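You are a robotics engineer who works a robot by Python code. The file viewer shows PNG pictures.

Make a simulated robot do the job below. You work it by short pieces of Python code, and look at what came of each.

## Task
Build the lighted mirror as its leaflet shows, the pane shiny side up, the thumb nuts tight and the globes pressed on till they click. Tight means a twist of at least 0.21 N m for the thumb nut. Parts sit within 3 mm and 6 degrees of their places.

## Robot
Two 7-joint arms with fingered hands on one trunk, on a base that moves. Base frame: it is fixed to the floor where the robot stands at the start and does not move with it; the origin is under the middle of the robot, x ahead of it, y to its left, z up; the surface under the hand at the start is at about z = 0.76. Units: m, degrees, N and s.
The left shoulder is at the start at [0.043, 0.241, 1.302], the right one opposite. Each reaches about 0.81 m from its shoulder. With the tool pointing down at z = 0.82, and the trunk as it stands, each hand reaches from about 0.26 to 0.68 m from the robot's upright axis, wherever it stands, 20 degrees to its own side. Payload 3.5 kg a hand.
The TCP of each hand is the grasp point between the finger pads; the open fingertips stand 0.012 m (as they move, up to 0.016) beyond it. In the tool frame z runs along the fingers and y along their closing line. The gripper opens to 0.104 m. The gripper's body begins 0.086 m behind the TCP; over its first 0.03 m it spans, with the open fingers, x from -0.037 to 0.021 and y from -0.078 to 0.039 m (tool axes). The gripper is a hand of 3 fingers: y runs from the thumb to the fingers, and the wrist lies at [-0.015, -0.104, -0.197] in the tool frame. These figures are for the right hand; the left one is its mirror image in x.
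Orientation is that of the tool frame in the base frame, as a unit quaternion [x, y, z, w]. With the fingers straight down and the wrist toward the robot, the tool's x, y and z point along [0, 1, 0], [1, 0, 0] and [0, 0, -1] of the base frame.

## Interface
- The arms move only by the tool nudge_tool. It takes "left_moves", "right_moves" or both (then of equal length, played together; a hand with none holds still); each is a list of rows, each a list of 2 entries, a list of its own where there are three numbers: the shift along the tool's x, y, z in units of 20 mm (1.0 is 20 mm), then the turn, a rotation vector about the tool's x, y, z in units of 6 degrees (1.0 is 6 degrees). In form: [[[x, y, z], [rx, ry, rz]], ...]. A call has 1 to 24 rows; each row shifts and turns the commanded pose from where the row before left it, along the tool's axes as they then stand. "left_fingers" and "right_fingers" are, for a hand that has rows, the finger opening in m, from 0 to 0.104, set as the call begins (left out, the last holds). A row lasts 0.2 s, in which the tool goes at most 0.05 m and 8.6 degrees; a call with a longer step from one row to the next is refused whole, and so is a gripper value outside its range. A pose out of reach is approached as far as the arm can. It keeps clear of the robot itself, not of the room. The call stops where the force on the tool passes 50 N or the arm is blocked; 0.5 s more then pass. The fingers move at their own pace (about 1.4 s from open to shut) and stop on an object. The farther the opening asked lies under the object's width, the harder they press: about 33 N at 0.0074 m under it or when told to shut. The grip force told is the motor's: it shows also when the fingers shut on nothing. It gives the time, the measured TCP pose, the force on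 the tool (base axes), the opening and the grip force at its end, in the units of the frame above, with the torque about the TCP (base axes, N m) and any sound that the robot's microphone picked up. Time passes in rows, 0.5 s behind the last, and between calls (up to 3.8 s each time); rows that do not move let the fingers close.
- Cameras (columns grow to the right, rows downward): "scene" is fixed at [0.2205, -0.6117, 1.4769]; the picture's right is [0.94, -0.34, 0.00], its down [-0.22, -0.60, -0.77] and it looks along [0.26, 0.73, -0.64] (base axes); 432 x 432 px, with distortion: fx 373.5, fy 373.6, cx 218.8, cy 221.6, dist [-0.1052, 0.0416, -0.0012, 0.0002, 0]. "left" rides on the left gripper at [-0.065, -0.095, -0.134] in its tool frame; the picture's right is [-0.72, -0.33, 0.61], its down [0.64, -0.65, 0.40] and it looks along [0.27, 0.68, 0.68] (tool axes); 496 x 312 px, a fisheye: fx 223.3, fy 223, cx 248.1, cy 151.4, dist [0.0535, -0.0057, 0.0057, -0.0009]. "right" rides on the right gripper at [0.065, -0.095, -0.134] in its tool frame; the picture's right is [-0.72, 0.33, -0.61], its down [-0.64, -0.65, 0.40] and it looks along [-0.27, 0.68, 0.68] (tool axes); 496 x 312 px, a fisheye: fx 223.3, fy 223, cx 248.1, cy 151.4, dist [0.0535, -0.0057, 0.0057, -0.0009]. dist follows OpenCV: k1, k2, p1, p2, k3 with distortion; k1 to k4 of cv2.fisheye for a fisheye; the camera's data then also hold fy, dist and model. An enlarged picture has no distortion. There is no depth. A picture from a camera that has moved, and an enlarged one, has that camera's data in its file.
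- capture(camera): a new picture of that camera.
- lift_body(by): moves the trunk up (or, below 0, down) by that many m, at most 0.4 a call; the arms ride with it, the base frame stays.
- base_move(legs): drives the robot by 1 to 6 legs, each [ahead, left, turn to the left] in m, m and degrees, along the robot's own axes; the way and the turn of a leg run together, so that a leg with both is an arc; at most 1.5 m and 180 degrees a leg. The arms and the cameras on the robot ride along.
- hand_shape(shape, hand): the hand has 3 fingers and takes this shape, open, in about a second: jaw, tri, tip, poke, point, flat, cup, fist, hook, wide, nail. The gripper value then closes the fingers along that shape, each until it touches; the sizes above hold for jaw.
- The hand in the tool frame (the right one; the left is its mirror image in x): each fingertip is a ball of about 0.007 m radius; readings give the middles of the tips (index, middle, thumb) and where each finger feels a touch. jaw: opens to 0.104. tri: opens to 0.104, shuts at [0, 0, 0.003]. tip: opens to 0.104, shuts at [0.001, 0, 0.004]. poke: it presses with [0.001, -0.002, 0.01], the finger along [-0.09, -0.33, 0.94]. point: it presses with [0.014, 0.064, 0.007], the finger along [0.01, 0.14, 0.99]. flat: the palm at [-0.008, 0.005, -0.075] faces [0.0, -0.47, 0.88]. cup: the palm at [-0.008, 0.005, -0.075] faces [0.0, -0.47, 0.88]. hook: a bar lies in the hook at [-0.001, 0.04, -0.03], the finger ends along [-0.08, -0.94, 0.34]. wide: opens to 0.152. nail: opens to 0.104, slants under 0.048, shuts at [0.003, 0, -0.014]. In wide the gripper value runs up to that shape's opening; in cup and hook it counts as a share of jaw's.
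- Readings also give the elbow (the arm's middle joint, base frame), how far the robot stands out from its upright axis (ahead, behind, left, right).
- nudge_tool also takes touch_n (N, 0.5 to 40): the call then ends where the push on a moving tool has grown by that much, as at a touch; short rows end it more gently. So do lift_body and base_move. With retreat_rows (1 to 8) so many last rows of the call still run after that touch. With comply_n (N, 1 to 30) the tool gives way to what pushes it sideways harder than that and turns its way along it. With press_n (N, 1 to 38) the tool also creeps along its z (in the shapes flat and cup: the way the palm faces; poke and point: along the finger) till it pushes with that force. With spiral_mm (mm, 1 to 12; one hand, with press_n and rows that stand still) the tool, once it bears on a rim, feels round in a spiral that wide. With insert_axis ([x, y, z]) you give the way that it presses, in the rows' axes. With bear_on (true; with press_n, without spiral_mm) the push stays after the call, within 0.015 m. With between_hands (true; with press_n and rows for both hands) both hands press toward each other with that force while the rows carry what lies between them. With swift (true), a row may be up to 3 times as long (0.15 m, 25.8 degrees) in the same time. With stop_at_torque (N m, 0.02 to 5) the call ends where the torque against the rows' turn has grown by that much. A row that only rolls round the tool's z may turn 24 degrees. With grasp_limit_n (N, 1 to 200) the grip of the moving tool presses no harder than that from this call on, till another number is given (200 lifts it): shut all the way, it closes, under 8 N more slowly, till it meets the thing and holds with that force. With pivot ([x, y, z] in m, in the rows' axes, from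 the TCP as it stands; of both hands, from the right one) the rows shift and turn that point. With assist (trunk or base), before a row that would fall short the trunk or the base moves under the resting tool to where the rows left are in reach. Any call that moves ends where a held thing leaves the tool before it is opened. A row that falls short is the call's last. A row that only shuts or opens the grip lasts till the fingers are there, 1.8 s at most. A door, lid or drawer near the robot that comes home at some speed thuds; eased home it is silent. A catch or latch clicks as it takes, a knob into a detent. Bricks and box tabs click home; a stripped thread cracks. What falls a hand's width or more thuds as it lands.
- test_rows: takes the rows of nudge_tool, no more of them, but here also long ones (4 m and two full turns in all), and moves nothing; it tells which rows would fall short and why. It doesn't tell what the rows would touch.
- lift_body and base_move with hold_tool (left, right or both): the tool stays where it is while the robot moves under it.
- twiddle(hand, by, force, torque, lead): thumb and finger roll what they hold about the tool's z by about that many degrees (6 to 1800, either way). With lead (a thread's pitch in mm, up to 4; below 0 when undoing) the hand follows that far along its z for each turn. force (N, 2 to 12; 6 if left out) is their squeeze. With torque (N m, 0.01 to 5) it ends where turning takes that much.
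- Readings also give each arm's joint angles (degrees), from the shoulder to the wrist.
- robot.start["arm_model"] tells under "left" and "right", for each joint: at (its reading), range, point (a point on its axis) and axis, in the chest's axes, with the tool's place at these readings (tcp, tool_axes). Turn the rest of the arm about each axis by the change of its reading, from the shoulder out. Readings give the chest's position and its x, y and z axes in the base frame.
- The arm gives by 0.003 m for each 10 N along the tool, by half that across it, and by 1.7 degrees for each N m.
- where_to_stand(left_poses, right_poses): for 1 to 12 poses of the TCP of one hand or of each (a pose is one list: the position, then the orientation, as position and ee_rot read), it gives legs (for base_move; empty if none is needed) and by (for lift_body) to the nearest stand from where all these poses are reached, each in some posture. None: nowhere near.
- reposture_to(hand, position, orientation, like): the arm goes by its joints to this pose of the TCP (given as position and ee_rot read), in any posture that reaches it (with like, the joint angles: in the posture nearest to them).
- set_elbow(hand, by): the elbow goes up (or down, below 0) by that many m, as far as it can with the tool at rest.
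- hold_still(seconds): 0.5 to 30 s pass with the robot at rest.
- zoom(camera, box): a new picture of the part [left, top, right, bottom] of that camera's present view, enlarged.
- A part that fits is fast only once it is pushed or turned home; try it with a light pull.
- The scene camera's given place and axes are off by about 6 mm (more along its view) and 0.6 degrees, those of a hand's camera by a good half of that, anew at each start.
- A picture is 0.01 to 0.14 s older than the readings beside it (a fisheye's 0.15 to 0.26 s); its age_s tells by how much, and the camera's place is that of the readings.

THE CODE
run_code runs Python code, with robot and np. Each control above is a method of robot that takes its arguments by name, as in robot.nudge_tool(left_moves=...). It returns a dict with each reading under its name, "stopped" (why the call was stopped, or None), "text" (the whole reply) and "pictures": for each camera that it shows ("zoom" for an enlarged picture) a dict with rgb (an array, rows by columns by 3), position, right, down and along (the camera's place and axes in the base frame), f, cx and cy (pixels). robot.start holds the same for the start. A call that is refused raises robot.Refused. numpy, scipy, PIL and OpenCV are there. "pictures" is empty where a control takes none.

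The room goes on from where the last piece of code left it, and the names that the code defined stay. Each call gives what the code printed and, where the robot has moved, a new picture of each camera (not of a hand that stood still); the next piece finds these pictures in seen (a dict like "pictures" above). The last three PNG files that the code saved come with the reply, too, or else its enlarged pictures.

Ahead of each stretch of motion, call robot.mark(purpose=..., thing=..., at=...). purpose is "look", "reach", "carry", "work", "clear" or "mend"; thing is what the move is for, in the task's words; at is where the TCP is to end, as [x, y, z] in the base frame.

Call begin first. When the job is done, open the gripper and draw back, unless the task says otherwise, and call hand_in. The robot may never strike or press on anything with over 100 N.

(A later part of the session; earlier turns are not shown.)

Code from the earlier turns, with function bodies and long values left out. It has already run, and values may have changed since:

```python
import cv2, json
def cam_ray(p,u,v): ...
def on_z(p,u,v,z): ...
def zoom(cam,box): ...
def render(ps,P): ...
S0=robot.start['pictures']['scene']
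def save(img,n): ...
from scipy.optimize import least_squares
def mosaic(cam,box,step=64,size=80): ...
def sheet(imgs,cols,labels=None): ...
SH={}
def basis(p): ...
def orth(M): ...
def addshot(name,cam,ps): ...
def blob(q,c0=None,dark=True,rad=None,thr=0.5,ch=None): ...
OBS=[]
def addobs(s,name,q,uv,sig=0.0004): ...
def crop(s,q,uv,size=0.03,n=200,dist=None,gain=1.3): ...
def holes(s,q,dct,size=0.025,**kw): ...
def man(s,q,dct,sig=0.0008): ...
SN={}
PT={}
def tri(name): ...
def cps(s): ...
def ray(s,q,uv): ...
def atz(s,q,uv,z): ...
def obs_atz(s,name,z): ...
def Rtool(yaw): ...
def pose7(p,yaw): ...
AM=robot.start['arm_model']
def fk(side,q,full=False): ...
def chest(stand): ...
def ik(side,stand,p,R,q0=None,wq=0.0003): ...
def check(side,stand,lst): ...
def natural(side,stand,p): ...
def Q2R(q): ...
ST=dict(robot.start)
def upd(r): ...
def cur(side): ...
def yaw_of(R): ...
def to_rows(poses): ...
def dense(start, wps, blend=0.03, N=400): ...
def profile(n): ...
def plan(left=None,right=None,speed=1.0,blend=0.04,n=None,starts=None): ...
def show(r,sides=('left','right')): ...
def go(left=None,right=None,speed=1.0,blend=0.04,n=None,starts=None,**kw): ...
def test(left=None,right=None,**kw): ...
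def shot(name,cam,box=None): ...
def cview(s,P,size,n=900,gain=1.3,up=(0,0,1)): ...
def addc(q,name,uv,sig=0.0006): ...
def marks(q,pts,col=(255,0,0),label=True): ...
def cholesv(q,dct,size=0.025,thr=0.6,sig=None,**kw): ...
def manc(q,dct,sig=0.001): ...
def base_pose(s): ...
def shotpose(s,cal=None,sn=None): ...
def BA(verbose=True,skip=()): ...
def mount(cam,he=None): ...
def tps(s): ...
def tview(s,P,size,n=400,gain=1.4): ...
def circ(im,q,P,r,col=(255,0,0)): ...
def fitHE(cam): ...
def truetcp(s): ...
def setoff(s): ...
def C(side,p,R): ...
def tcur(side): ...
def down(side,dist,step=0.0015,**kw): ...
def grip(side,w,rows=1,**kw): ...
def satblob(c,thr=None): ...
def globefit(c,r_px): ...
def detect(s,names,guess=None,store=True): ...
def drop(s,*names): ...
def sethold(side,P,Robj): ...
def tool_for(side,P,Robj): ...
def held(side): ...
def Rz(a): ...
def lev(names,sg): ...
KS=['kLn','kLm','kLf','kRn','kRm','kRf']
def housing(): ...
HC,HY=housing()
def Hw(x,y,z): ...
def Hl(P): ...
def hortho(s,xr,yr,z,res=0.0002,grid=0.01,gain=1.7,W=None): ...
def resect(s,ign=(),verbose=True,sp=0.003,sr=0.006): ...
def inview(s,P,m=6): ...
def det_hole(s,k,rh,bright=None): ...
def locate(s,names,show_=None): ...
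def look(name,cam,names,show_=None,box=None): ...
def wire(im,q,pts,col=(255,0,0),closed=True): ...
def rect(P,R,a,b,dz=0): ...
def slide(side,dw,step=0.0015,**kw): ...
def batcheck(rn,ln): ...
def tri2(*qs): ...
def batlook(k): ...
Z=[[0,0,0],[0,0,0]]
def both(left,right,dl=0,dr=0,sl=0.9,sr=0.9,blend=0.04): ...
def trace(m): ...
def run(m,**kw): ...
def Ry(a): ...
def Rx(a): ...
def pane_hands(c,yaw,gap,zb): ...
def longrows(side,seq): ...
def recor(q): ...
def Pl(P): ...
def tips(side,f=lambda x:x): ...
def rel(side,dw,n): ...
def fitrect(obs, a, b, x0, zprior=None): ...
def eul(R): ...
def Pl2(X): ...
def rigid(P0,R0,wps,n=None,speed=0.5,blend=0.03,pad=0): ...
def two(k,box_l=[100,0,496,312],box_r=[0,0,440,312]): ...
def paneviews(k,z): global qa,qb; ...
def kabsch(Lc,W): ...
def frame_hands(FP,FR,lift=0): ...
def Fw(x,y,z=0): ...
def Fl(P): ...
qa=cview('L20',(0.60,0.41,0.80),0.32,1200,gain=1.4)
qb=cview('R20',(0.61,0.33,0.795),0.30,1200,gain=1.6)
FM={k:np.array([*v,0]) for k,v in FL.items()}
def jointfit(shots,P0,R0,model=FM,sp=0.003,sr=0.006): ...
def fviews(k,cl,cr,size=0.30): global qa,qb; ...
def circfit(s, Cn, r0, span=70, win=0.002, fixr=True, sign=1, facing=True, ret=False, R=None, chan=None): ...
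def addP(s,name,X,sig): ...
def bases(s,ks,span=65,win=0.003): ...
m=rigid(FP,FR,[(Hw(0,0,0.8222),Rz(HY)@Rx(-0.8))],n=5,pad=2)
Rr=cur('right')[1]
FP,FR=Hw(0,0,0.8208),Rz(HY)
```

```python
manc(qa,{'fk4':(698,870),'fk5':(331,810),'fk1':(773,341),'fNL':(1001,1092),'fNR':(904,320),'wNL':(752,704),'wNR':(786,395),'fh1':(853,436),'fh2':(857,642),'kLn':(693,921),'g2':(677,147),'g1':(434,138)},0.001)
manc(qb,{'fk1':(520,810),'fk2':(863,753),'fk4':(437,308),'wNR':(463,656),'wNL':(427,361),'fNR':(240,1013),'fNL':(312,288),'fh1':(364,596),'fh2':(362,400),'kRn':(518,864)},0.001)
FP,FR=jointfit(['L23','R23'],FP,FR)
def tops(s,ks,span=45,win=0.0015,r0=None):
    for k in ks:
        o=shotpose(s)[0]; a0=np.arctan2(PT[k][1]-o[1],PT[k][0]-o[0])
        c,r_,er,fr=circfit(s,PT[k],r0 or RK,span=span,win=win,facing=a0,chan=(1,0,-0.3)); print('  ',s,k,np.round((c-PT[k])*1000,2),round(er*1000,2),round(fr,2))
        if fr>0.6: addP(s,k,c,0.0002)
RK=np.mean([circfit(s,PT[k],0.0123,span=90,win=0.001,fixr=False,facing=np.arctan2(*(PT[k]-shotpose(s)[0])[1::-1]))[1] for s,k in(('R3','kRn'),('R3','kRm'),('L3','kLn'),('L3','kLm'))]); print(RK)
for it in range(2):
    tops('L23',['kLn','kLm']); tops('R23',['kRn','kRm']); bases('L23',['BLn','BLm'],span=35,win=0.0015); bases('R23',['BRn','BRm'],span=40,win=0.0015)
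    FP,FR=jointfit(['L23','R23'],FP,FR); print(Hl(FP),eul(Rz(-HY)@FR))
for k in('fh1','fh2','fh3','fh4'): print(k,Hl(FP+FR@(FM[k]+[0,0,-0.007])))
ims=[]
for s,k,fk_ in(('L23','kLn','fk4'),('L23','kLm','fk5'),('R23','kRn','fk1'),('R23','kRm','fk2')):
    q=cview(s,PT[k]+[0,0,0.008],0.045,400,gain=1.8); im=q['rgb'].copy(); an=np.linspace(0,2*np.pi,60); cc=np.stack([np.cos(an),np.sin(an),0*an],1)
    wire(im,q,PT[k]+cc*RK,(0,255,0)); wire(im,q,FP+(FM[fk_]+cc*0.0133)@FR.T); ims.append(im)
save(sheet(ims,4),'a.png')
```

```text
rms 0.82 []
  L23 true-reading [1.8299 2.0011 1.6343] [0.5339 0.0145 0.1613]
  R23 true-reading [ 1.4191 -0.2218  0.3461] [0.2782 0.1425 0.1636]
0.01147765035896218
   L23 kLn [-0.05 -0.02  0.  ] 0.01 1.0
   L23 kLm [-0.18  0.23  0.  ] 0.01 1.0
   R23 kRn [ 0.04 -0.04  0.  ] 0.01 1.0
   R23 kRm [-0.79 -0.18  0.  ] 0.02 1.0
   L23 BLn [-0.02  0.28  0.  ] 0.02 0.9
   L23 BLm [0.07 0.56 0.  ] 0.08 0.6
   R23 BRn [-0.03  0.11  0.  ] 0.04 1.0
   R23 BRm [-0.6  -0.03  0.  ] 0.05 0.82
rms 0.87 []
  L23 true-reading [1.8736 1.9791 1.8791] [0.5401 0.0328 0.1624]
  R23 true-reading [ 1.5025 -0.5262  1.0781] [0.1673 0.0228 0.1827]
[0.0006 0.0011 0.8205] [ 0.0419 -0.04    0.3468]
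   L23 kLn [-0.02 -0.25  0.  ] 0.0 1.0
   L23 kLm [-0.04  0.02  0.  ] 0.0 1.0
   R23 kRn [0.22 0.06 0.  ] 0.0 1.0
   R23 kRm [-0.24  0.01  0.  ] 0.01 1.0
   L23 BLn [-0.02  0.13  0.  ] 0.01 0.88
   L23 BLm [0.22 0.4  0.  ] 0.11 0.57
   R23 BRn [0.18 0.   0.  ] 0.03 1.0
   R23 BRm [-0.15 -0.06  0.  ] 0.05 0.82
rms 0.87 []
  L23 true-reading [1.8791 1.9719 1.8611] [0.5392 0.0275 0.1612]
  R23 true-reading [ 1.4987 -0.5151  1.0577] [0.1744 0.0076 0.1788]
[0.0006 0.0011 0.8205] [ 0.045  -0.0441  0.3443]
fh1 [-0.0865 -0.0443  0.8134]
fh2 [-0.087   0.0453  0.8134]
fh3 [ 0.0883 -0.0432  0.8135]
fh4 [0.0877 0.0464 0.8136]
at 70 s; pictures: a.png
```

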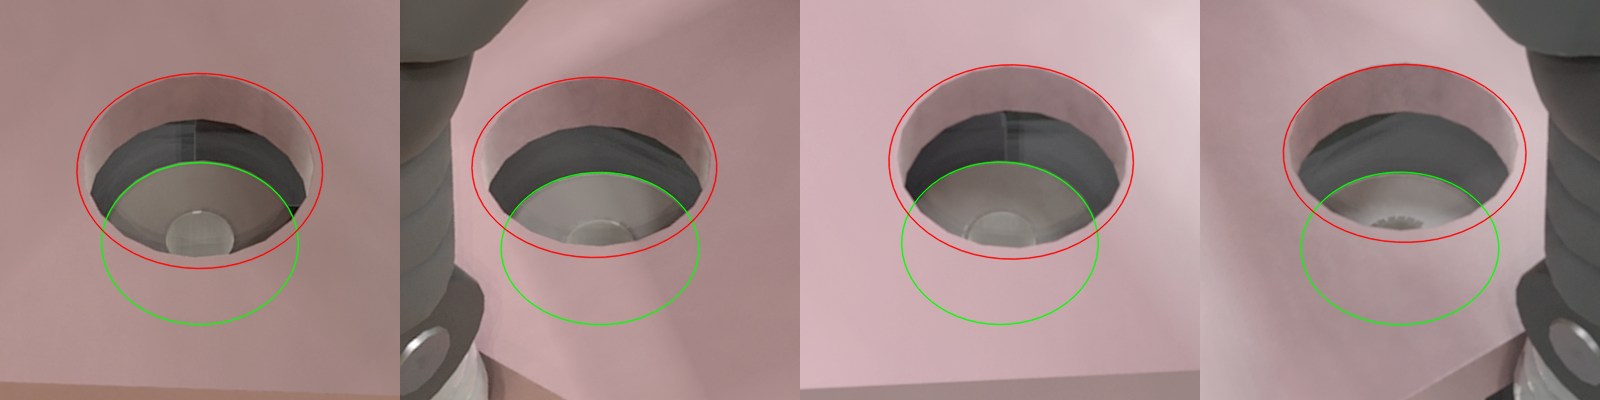

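```python
def rigid_list(P0,R0,poses,pad=0):
    m={}
    for side in('left','right'):
        p,Rr=tcur(side); t=R0.T@(p-P0); Rl=R0.T@Rr
        m[side+'_moves']=to_rows([(a+b@t,b@Rl) for a,b in [(P0,R0)]+poses])+[Z]*pad
    return m
zs=[0.8200,0.8193,0.8183,0.817,0.8155,0.814,0.812,0.810,0.808,0.806,0.8045]
m=rigid_list(FP,FR,[(Hw(0.0001,0.0001,z),Rz(HY)) for z in zs],pad=2)
r=run(m,touch_n=4)
FP,FR=Hw(0,0,0.805),Rz(HY)
shot('R24','right',[0,0,400,312]); shot('L24','left',[100,0,496,312]); SN['L24']=SN['L23'].copy(); SN['R24']=SN['R23'].copy()
fviews(24,(0.42,0.57,0.80),(0.41,0.50,0.80),0.28)
```

```text
t 73.2 stopped: None
  left [0.4538 0.6395 0.8036] yaw -95.2 tilt 3.07 F [-0.2, -1.1, -0.8] M [0.13, 0.0, 0.01] w 0.0607 g 18.4 q [10.2, 69.6, -23.5, 115.9, 98.7, -61.1, -70.6]
  right [0.4378 0.4398 0.8022] yaw 85.2 tilt 2.36 F [0.8, 2.9, -1.3] M [-0.19, 0.01, 0.06] w 0.0594 g 20.0 q [56.4, 18.1, -79.1, 108.4, 54.5, -59.1, -7.9]
  | left_mean force: [0.03, -0.53, -0.72]
  | left_touch: [[-0.0056, 0.0335, 0.0032], [0.0111, 0.0331, 0.0045], [0.0, -0.0344, 0.0027]]
  | right_mean force: [0.85, 2.44, -1.55]
  | right_touch: [[0.0058, 0.0309, 0.0045], [-0.0111, 0.0308, 0.0036], [-0.0004, -0.0358, 0.0026]]
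  | left joints allow a turn about the tool's z of: [190.0, -30.0]
  | right joints allow a turn about the tool's z of: [80.0, -180.0]
R24 cam in tool [ 0.0636 -0.0949 -0.1374] [-0.2675  0.6834  0.6792] [-0.7197  0.327  -0.6125]
L24 cam in tool [-0.0667 -0.0957 -0.1332] [0.2663 0.6852 0.6779] [-0.718  -0.3283  0.6138]
at 73 s; pictures: scene, right, left, a.png, b.png
```

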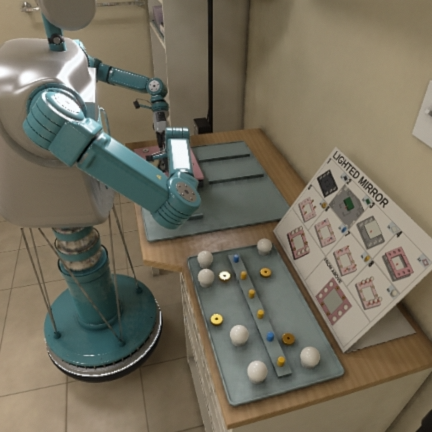

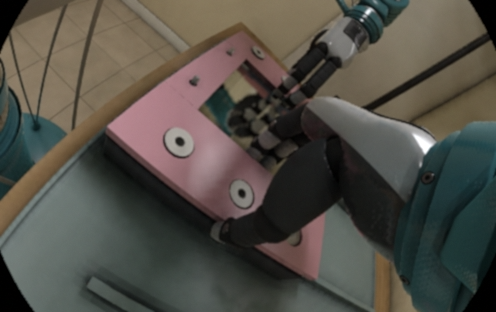

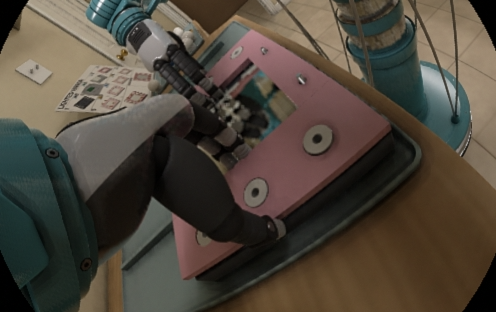

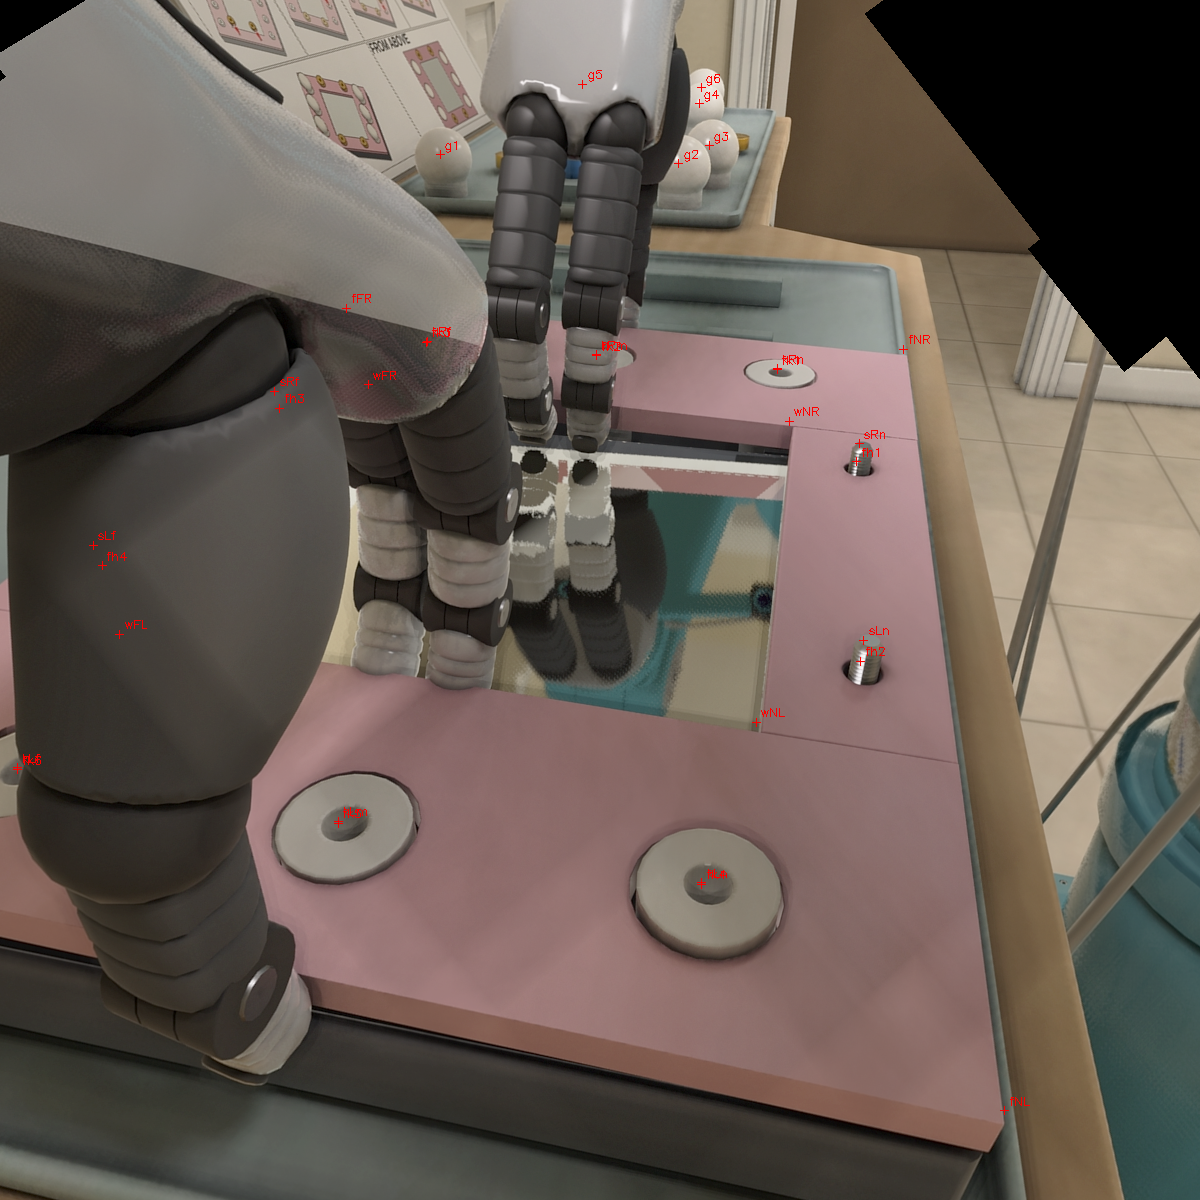

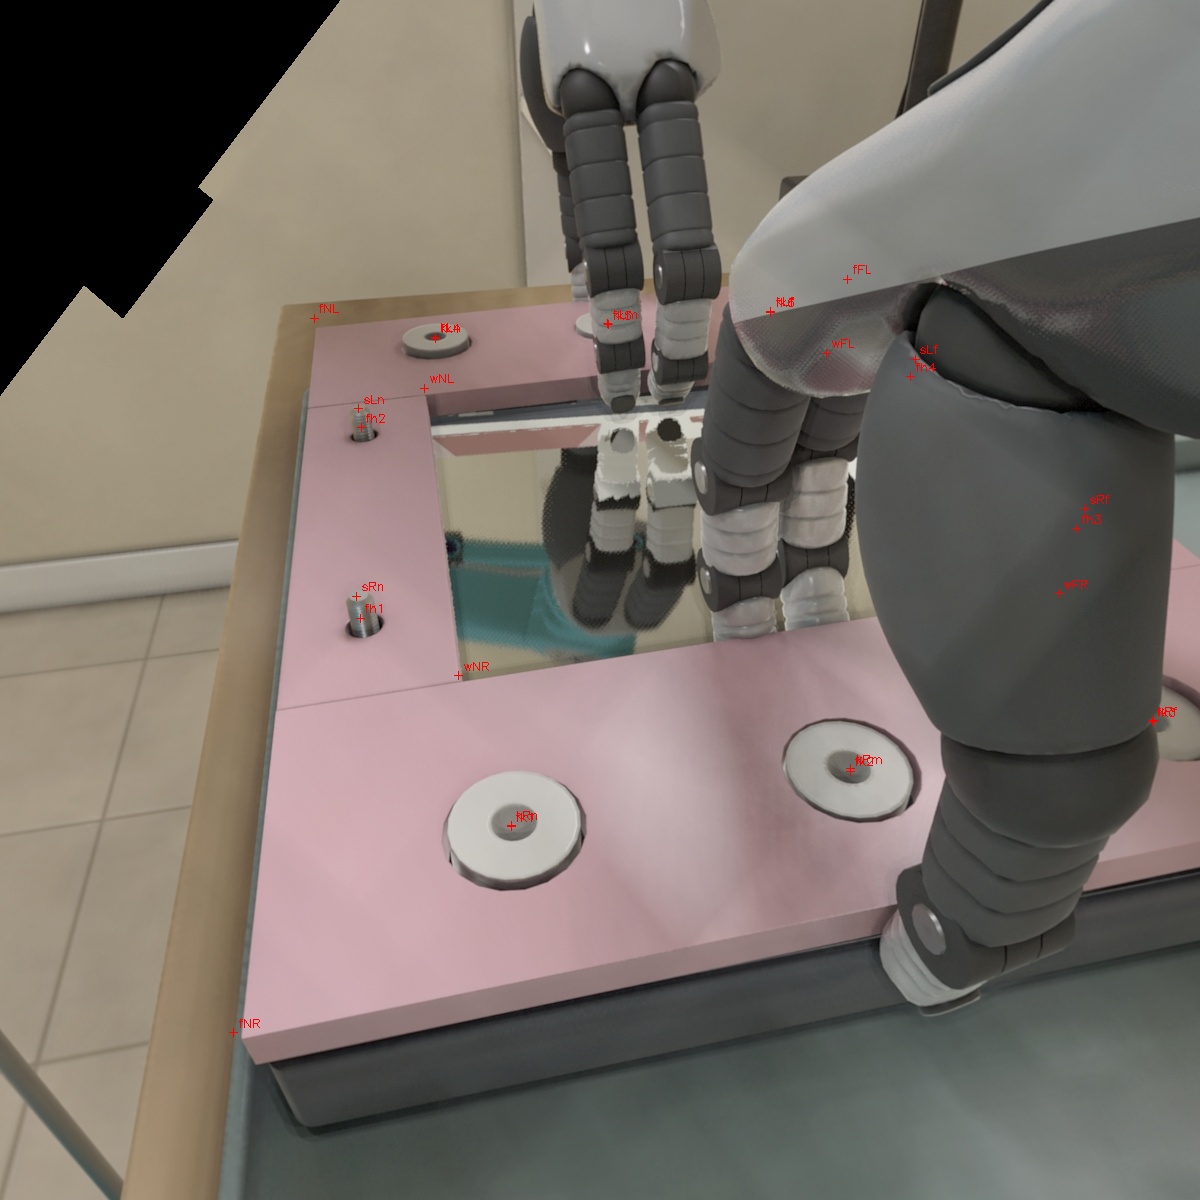

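```python
robot.mark(purpose='clear',thing='frame',at=[0.44,0.44,0.86])
r=run({'left_moves':[Z]*3,'right_moves':[Z]*3},left_fingers=0.078,right_fingers=0.078)
shot('R25','right',[0,0,400,312]); shot('L25','left',[100,0,496,312]); SN['L25']=SN['L24'].copy(); SN['R25']=SN['R24'].copy()
locate('L25',KS); locate('R25',KS)
FP,FR=Hw(0,0,0.798),Rz(HY)
fviews(25,(0.42,0.57,0.80),(0.41,0.50,0.80),0.28)
q1=cview('R18',(0.62,0.33,0.79),0.30,1200); q2=cview('R1',(0.55,0.35,0.78),0.55,1200)
print('box',tri2((q1,(447,8)),(cview('S1',(0.46,0.50,0.79),0.30,1000),(795,0)))[0]) if False else None
print('box corner',tri2((q1,(505,45)),(q2,(680,397))))
```

```text
t 74.8 stopped: None
  left [0.4538 0.6395 0.8035] yaw -95.2 tilt 3.07 F [-0.3, -0.4, 0.5] M [0.0, 0.02, 0.0] w 0.0783 g 0.0 q [10.2, 69.6, -23.5, 115.8, 98.7, -61.2, -70.7]
  right [0.4378 0.4397 0.8021] yaw 85.2 tilt 2.36 F [-0.1, 0.2, -0.4] M [0.0, -0.01, 0.0] w 0.0779 g 0.0 q [56.4, 18.0, -79.1, 108.4, 54.5, -59.1, -8.0]
  | left_mean force: [0.05, -0.34, -0.08]
  | right_mean force: [0.03, 0.51, -0.7]
  | left joints allow a turn about the tool's z of: [190.0, -30.0]
  | right joints allow a turn about the tool's z of: [80.0, -180.0]
R25 cam in tool [ 0.0636 -0.0948 -0.1375] [-0.2675  0.6834  0.6793] [-0.7198  0.3269 -0.6124]
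L25 cam in tool [-0.0667 -0.0957 -0.1332] [0.2661 0.6852 0.678 ] [-0.718  -0.3285  0.6137]
L25 resid {'kLn': 0.4, 'kLm': 0.4, 'kRn': 0.1} true-reading mm [0.7887 2.6833 1.8093] deg [ 0.3143 -0.0363 -0.1234]
R25 resid {'kLn': 0.0, 'kRn': 0.4, 'kRm': 0.4} true-reading mm [ 0.7079 -1.48    2.1617] deg [-0.2212 -0.015  -0.0039]
box corner (array([0.6798, 0.821 , 0.7789]), np.float64(0.009007591709278898))
at 75 s; pictures: scene, right, left, a.png, b.png
```

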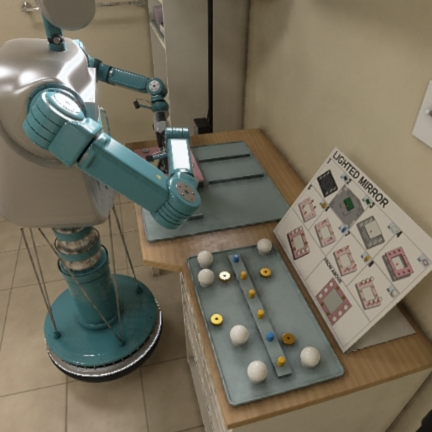

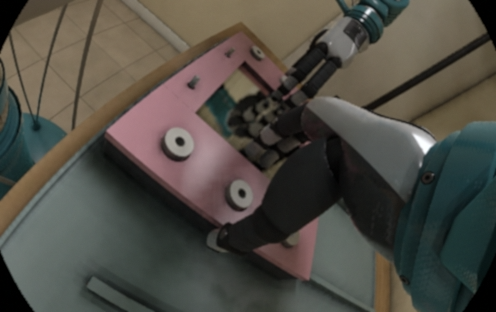

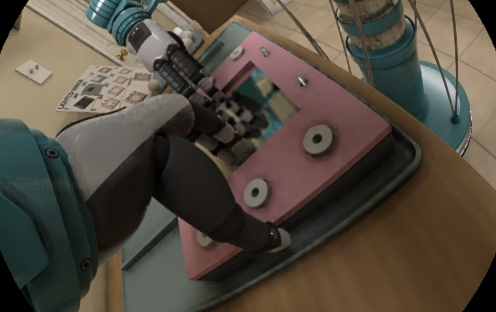

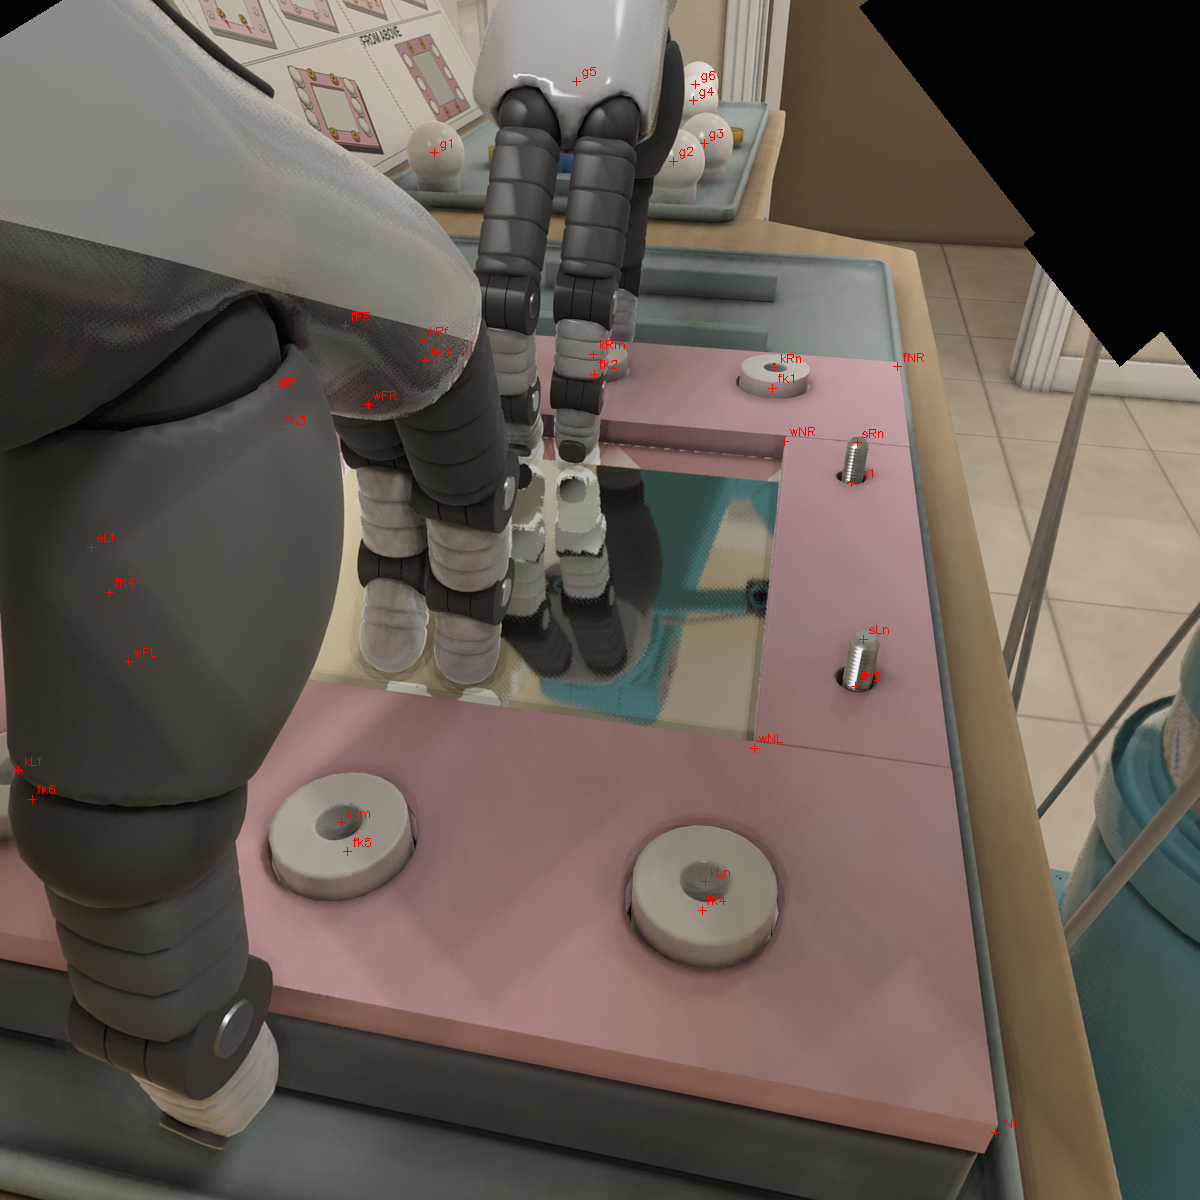

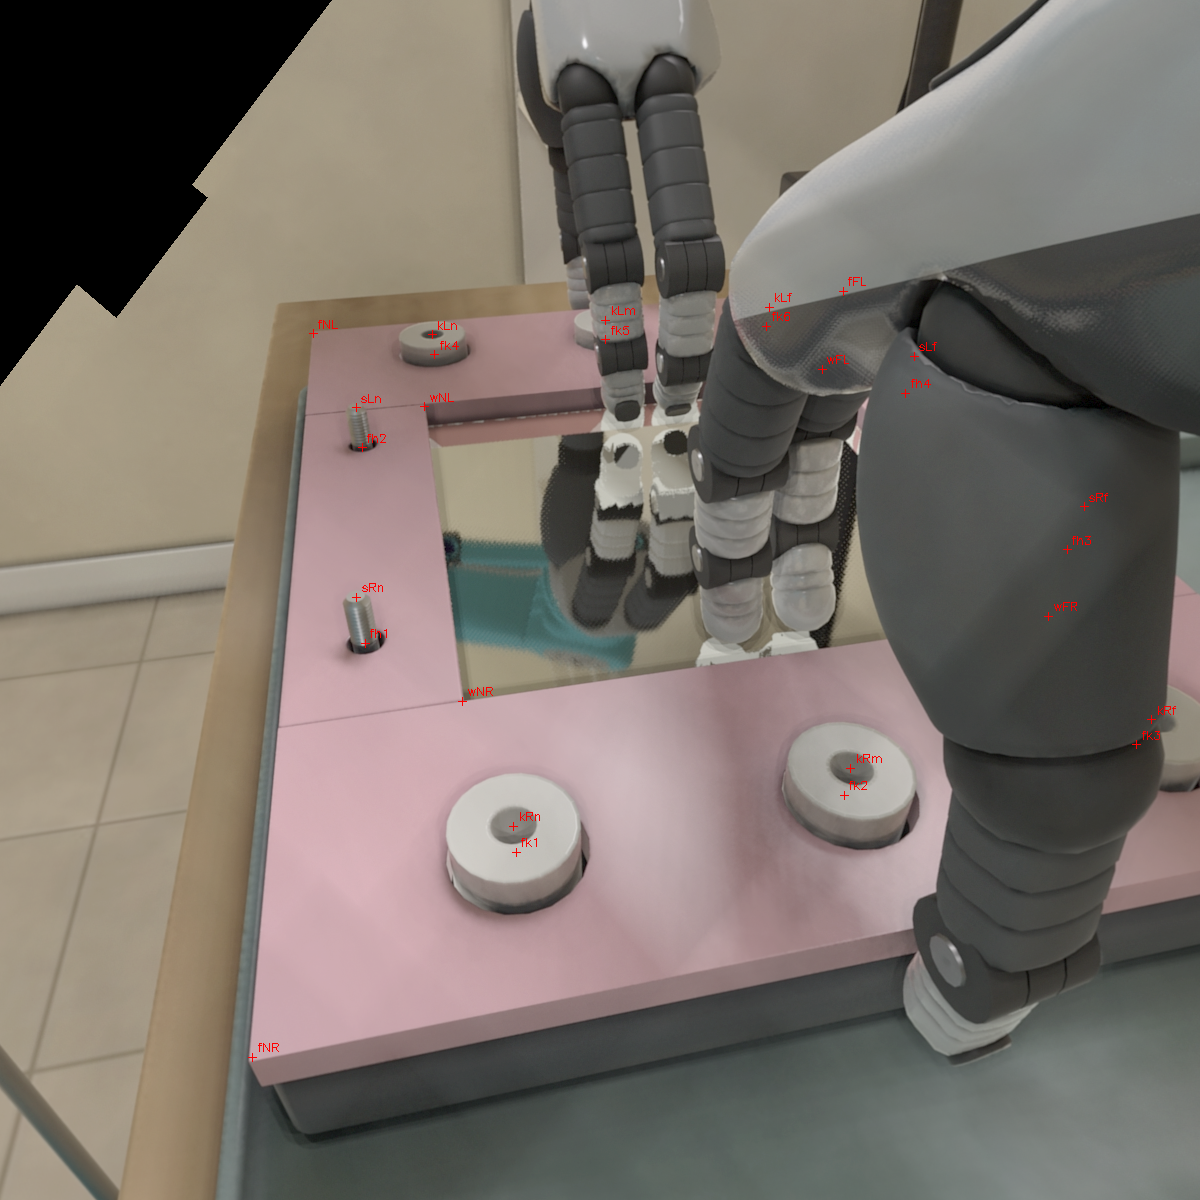

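```python
def margin(side,st,p,yaw,q0=None):
    q,e_,el=ik(side,st,p,Rtool(yaw),q0); rg=np.array(AM[side]['range']); mg=np.minimum(q-rg[:,0],rg[:,1]-q); mg[3]=min(q[3]-25,144-q[3]); return q,e_,mg.min(),el
TT=[('g5',PT['g5'],0.795),('g6',PT['g6'],0.795),('g2',PT['g2'],0.795),('g2+',PT['g2'],0.87),('g3+',PT['g3'],0.87),('n4',PT['n4'],0.78),('g1',PT['g1'],0.795),('kLf',PT['kLf'],0.83),('kLf+',PT['kLf'],0.875),('kLn',PT['kLn'],0.83),('kLn+',PT['kLn'],0.875),('kRn+',PT['kRn'],0.875),('sRn',PT['sRn'],0.81),('mid',(0.48,0.2,0),0.87)]
for st in [(0.05,0.36,12,0),(0.04,0.34,20,0),(0.07,0.38,10,0),(0.03,0.36,15,0)]:
    print(st)
    for n,p,z in TT:
        p=(p[0],p[1],z); y0=natural('right',st,p)+20
        q,e_,mg,el=margin('right',st,p,y0); print('   %-5s yaw %4d err %.4f margin %3.0f'%(n,y0,e_,mg),np.round(q).astype(int),np.round(el,2))
    q,e_,mg,el=margin('left',st,(0.46,0.85,0.88),-75); print('   left',round(e_,4),round(mg),np.round(q),np.round(el,2))
```

```text
(0.05, 0.36, 12, 0)
   g5    yaw  -30 err 0.0000 margin  43 [ -3  51  39  68  46 -57   1] [ 0.21 -0.1   0.99]
   g6    yaw  -39 err 0.0000 margin  46 [-14  31  62  92  36 -69   1] [ 0.13 -0.05  0.94]
   g2    yaw    0 err 0.0000 margin   5 [-30  23  26 139  25 -69  15] [ 0.06 -0.02  0.94]
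   g2+   yaw    0 err 0.0188 margin   0 [-13  18  39 144  37 -95   4] [0.12 0.01 0.9 ]
   g3+   yaw  -13 err 0.0109 margin   0 [-17  14  50 144  36 -94   6] [0.09 0.02 0.91]
   n4    yaw  -31 err 0.0000 margin  21 [-30  16  50 123  30 -67  16] [0.04 0.   0.94]
   g1    yaw    7 err 0.0000 margin  36 [  6  36  11 108  34 -71   7] [ 0.23 -0.03  0.93]
   kLf   yaw   76 err 0.0000 margin  14 [ 73  -9 -79  58  60 -52   2] [0.42 0.27 1.05]
   kLf+  yaw   76 err 0.0000 margin  13 [ 70 -10 -66  63  51 -63   0] [0.42 0.27 1.04]
   kLn   yaw   87 err 0.0000 margin  14 [ 66  -9 -81  78  49 -59   9] [0.4  0.27 1.01]
   kLn+  yaw   87 err 0.0000 margin  12 [ 63 -11 -71  82  46 -70   6] [0.4  0.27 1.01]
   kRn+  yaw   76 err 0.0000 margin  12 [ 39  20 -55 132  37 -89  13] [0.35 0.09 0.93]
   sRn   yaw   84 err 0.0000 margin  28 [ 33  10 -60 116  30 -80  -1] [0.32 0.14 0.9 ]
   mid   yaw   31 err 0.0000 margin   2 [  4  33  -1 142  35 -91  12] [ 0.22 -0.02  0.92]
   left 0.0 28 [ 64.  58. -51.  67. 108. -87. -85.] [0.18 0.88 1.08]
(0.04, 0.34, 20, 0)
   g5    yaw  -31 err 0.0000 margin  48 [ -8  42  59  73  39 -63  -4] [ 0.23 -0.08  0.97]
   g6    yaw  -41 err 0.0000 margin  45 [-21  26  72  95  36 -69   3] [ 0.14 -0.05  0.94]
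   g2    yaw   -1 err 0.0000 margin   2 [-49  35  28 142  19 -59  40] [ 0.08 -0.1   1.02]
   g2+   yaw   -1 err 0.0300 margin   0 [-16  12  50 144  40 -96   1] [0.13 0.03 0.9 ]
   g3+   yaw  -15 err 0.0212 margin   0 [-19   8  61 144  39 -94   4] [0.1  0.03 0.9 ]
   n4    yaw  -34 err 0.0000 margin  18 [-42  14  53 126  29 -61  28] [ 0.03 -0.02  0.98]
   g1    yaw    6 err 0.0000 margin  32 [ -5  36  22 112  34 -70  11] [ 0.23 -0.05  0.93]
   kLf   yaw   77 err 0.0000 margin  21 [ 68  -2 -69  63  52 -57   2] [0.43 0.27 1.03]
   kLf+  yaw   77 err 0.0000 margin  20 [ 70  -3 -63  68  50 -64   2] [0.43 0.27 1.04]
   kLn   yaw   89 err 0.0000 margin  19 [ 62  -4 -72  80  45 -63   6] [0.41 0.27 1.  ]
   kLn+  yaw   89 err 0.0000 margin  19 [ 65  -4 -70  84  48 -69   8] [0.42 0.27 1.01]
   kRn+  yaw   79 err 0.0000 margin  10 [ 39  26 -52 134  38 -88  15] [0.38 0.09 0.93]
   sRn   yaw   86 err 0.0000 margin  26 [ 32  14 -56 118  30 -80   1] [0.34 0.14 0.9 ]
   mid   yaw   32 err 0.0054 margin   0 [ -6  45   6 144  38 -82  22] [ 0.25 -0.07  0.96]
   left 0.0 18 [ 80.  40. -67.  43. 109. -90. -96.] [0.2  0.84 1.1 ]
(0.07, 0.38, 10, 0)
   g5    yaw  -32 err 0.0000 margin  42 [ -3  52  38  67  47 -56   1] [ 0.22 -0.09  1.  ]
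   g6    yaw  -42 err 0.0000 margin  47 [-13  32  62  90  35 -68   2] [ 0.14 -0.04  0.94]
   g2    yaw   -4 err 0.0000 margin   4 [-31  19  28 140  25 -70  13] [0.05 0.02 0.94]
   g2+   yaw   -4 err 0.0223 margin   0 [-14  16  42 144  38 -96   3] [0.12 0.04 0.9 ]
   g3+   yaw  -17 err 0.0115 margin   0 [-18  13  52 144  36 -94   6] [0.09 0.04 0.91]
   n4    yaw  -34 err 0.0000 margin  22 [-31  17  51 122  31 -66  17] [0.05 0.02 0.94]
   g1    yaw    4 err 0.0000 margin  34 [  3  37  12 110  33 -71   9] [ 0.23 -0.03  0.93]
   kLf   yaw   76 err 0.0000 margin  15 [ 68  -8 -75  67  52 -57   4] [0.43 0.27 1.03]
   kLf+  yaw   76 err 0.0000 margin  14 [ 68  -9 -67  71  49 -66   3] [0.43 0.27 1.03]
   kLn   yaw   88 err 0.0000 margin  15 [ 64  -8 -82  84  48 -61  11] [0.42 0.27 1.01]
   kLn+  yaw   88 err 0.0000 margin  15 [ 70  -8 -81  88  52 -65  14] [0.43 0.27 1.03]
   kRn+  yaw   76 err 0.0000 margin   8 [ 40  23 -59 136  37 -89  15] [0.36 0.09 0.93]
   sRn   yaw   84 err 0.0000 margin  23 [ 31  11 -61 121  28 -82  -1] [0.32 0.14 0.9 ]
   mid   yaw   29 err 0.0023 margin   0 [  1  41  -2 144  37 -86  18] [ 0.22 -0.04  0.94]
   left 0.0 31 [ 52.  65. -41.  80. 108. -84. -80.] [0.17 0.91 1.08]
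(0.03, 0.36, 15, 0)
   g5    yaw  -30 err 0.0000 margin  39 [ -3  51  43  64  45 -57  -2] [ 0.22 -0.09  1.  ]
   g6    yaw  -39 err 0.0000 margin  47 [-14  32  65  89  35 -68   0] [ 0.14 -0.05  0.94]
   g2    yaw    0 err 0.0000 margin   6 [-28  21  30 138  27 -71  12] [ 0.06 -0.01  0.93]
   g2+   yaw    0 err 0.0113 margin   0 [-14  18  41 144  36 -94   5] [0.11 0.02 0.9 ]
   g3+   yaw  -13 err 0.0033 margin   0 [-22  17  51 144  36 -90  11] [0.07 0.01 0.92]
   n4    yaw  -31 err 0.0000 margin  23 [-32  18  52 121  31 -65  19] [ 0.04 -0.01  0.95]
   g1    yaw    6 err 0.0000 margin  38 [  5  36  15 106  34 -71   7] [ 0.23 -0.03  0.93]
   kLf   yaw   75 err 0.0000 margin  16 [ 69  -7 -70  58  54 -56  -1] [0.41 0.28 1.03]
   kLf+  yaw   75 err 0.0000 margin  17 [ 73  -6 -69  63  55 -61   2] [0.42 0.27 1.05]
   kLn   yaw   86 err 0.0000 margin  18 [ 65  -5 -78  79  49 -60   9] [0.4  0.27 1.01]
   kLn+  yaw   86 err 0.0000 margin  16 [ 64  -7 -69  83  47 -70   7] [0.39 0.27 1.01]
   kRn+  yaw   74 err 0.0000 margin  11 [ 34  20 -47 133  35 -92   9] [0.33 0.11 0.92]
   sRn   yaw   82 err 0.0000 margin  27 [ 32  12 -56 117  29 -80   0] [0.31 0.14 0.9 ]
   mid   yaw   30 err 0.0000 margin   4 [  3  54  -6 140  39 -77  29] [ 0.24 -0.08  0.99]
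   left 0.0 28 [ 74.  49. -61.  56. 109. -87. -89.] [0.18 0.87 1.09]
at 75 s; pictures: none, as the robot has not moved
```

```python
bx,by,bh=ST['robot x, y, heading']; tgt=(0.035,0.36,14.0)
def pre(P,R):
    D=Rz(bh-tgt[2]); return np.array([bx,by,0])+D@(np.array(P)-[tgt[0],tgt[1],0]),D@R
pl,Rl=cur('left'); pr,Rr=cur('right')
Rw=[(pr+[0,0,0.06],Rtool(85)),((0.50,0.16,0.865),Rtool(70)),pre((PT['n3'][0],PT['n3'][1],0.845),Rtool(72))]
Lw=[(pl+[0,0,0.07],Rtool(-94)),((0.53,0.71,0.885),Rtool(-94))]
m=both(Lw,Rw,sl=0.5,sr=0.95,blend=0.03); print(len(m['left_moves']),robot.test_rows(**m)['text']); print(Rw[-1][0])
dxy=Rz(-bh-(tgt[2]-bh)/2)@np.array([tgt[0]-bx,tgt[1]-by,0]); print(dxy)
```

```text
16 every row is in reach
left fingertips at the last pose, as now bent (base frame): [[0.52, 0.665, 0.881], [0.536, 0.664, 0.881], [0.532, 0.757, 0.882]]
right fingertips at the last pose, as now bent (base frame): [[0.395, -0.062, 0.843], [0.408, -0.073, 0.843], [0.344, -0.14, 0.844]]
[ 0.3745 -0.1027  0.845 ]
[-0.0606 -0.0264  0.    ]
at 75 s; pictures: scene
```

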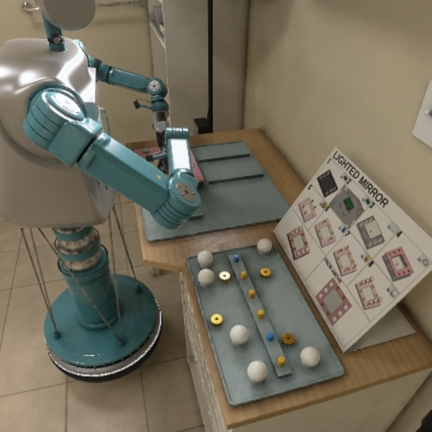

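```python
robot.mark(purpose='reach',thing='thumb nut',at=[0.462,-0.016,0.780])
r=run(m)
if r['stopped'] is None:
    r=upd(robot.hand_shape(shape='tip',hand='right'))
    r=upd(robot.base_move(legs=[[float(dxy[0]),float(dxy[1]),tgt[2]-bh]])); show(r); print(ST['robot x, y, heading'])
    Lw=[((0.46,0.85,0.88),Rtool(-75))]; Rw=[((PT['n3'][0]-0.001,PT['n3'][1]+0.001,0.815),Rtool(72))]
    m=plan(left=Lw,right=Rw,speed=0.6); m={k:v+[Z,Z] for k,v in m.items()}; print(robot.test_rows(**m)['text'])
```

```text
t 78.4 stopped: None
  left [0.5295 0.7096 0.8832] yaw -93.8 tilt 0.16 F [-0.2, 0.3, -0.5] M [0.0, 0.0, 0.0] w 0.0784 g 0.0 q [30.2, 68.2, -20.7, 100.3, 105.3, -83.3, -71.9]
  right [ 0.3728 -0.1012  0.8475] yaw 52.7 tilt 0.16 F [0.4, 0.5, -0.5] M [0.01, 0.01, 0.01] w 0.0779 g 0.0 q [45.3, 104.1, -72.8, 104.8, 142.5, -41.4, -91.1]
  | left joints allow a turn about the tool's z of: [130.0, -50.0]
  | right joints allow a turn about the tool's z of: [80.0, -140.0]
t 81.4 stopped: None
  left [0.3444 0.8013 0.8831] yaw -74.8 tilt 0.11 F [0.7, -0.6, 0.4] M [-0.03, -0.01, -0.01] w 0.0784 g 0.0 q [30.2, 68.2, -20.7, 100.3, 105.3, -83.3, -71.8]
  right [ 0.4593 -0.0139  0.8476] yaw 71.7 tilt 0.11 F [0.0, -0.6, -0.7] M [0.0, 0.0, -0.01] w 0.0967 g 0.1 q [45.1, 104.0, -72.7, 104.9, 142.3, -41.3, -90.9]
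[0.0333, 0.358, 13.7]
every row is in reach
left fingertips at the last pose, as now bent (base frame): [[0.466, 0.805, 0.877], [0.482, 0.809, 0.877], [0.448, 0.896, 0.878]]
right fingertips at the last pose, as now bent (base frame): [[0.478, 0.04, 0.813], [0.468, -0.022, 0.861], [0.442, -0.072, 0.812]]
at 82 s; pictures: scene, right, left
```

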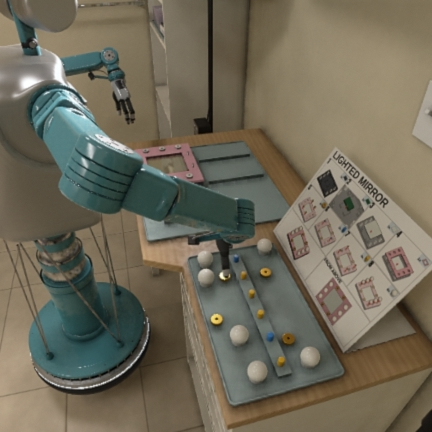

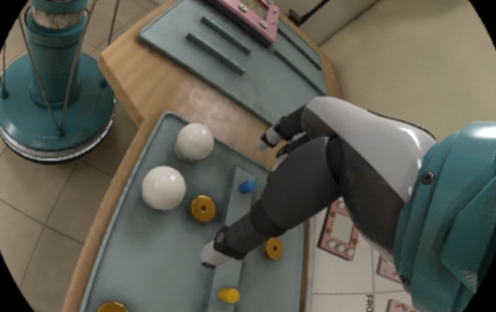

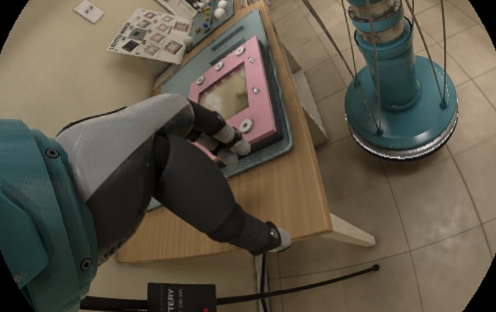

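```python
shot('L26','left',[0,0,496,312]); shot('R26','right',[0,0,380,312])
Lf=SH['L26']['full']
def azline(p,u,v): dd=cam_ray(p,u,v); n_=np.array([-dd[1],dd[0]]); n_/=np.linalg.norm(n_); return n_,n_@np.array(p['position'])[:2]
q2=cview('R1',(0.55,0.35,0.78),0.55,1200)
ls=[azline(S0,211,100),azline(S0,211,30),azline(q2,733,200),azline(Lf,100,303),azline(Lf,130,303)]
print('pole',np.linalg.lstsq(np.array([l[0] for l in ls]),np.array([l[1] for l in ls]),rcond=None)[0],'foot',on_z(Lf,377,267,0))
def visible(s,names): return [k for k in names if k in PT and inview(s,PT[k],14)]
locate('R26',['g2','g3','e1','e4','n3'],'a.png')
print(tcur('right')[0])
```

```text
L26 cam in tool [-0.0649 -0.0956 -0.133 ] [0.2684 0.6846 0.6777] [-0.7193 -0.3255  0.6138]
R26 cam in tool [ 0.0623 -0.0967 -0.1348] [-0.2665  0.6855  0.6775] [-0.7199  0.3258 -0.6129]
pole [0.7284 0.8836] foot [0.3872 0.8763 0.    ]
R26 resid {'g2': 0.2, 'g3': 0.2, 'e1': 0.2, 'n3': 0.5} true-reading mm [ 1.0172 -1.1582  0.1753] deg [0.0341 0.0707 0.0299]
[ 0.4603 -0.0151  0.8478]
at 126 s; pictures: a.png
```

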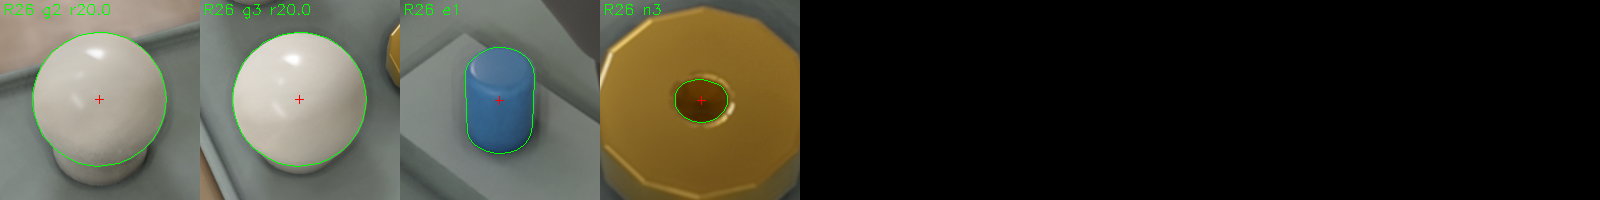

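```python
def pad(m,k=2): return {a:v+[Z]*k for a,v in m.items()}
N=PT['n3']
Rw=[C('right',(N[0],N[1],0.81),72),C('right',(N[0],N[1],0.7803),72)]
m=pad(plan(left=Lw,right=Rw,n=8,blend=0.01))
r=run(m,right_fingers=0.041,left_fingers=0.02); print(ST['right_fingertips'])
shot('R27','right',[60,0,330,312]); SN['R27']=SN['R26'].copy(); locate('R27',['g2','g3','e1','n3'],'a.png')
p_,R_=tcur('right'); print('nut in tool',R_.T@(N-p_),'tcp',p_)
save(tview('R27',(0,0,0.003),0.08,700)['rgb'],'b.png')
```

```text
t 129.9 stopped: None
  left [0.4597 0.8502 0.8828] yaw -74.8 tilt 0.11 F [-0.2, 0.5, -0.2] M [0.02, 0.0, 0.01] w 0.0175 g 0.1 q [61.4, 45.6, -32.2, 59.5, 90.6, -98.0, -85.3]
  right [ 0.4604 -0.0161  0.7808] yaw 71.7 tilt 0.16 F [-1.1, -0.7, -0.4] M [0.04, 0.03, -0.01] w 0.0402 g 0.1 q [43.4, 95.5, -78.6, 97.4, 145.5, -36.5, -99.2]
  | left_mean force: [0.45, 0.4, -0.32]
  | right_mean force: [0.23, -0.08, 0.02]
  | left joints allow a turn about the tool's z of: [50.0, -240.0]
  | right joints allow a turn about the tool's z of: [70.0, -140.0]
[[-0.0001, 0.0272, 0.0044], [-0.0084, -0.0043, -0.0476], [0.0002, -0.028, 0.0031]]
R27 cam in tool [ 0.0626 -0.0948 -0.1356] [-0.2678  0.6835  0.6791] [-0.7194  0.327  -0.6128]
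R27 resid {'g2': 2.8, 'g3': 1.0, 'e1': 59.1, 'n3': 4.3} true-reading mm [ 0.43   -2.1882  3.1436] deg [-0.4899  0.0833 -0.574 ]
nut in tool [0.0002 0.0031 0.0053] tcp [ 0.4608 -0.0183  0.7839]
at 130 s; pictures: scene, right, left, a.png, b.png
```

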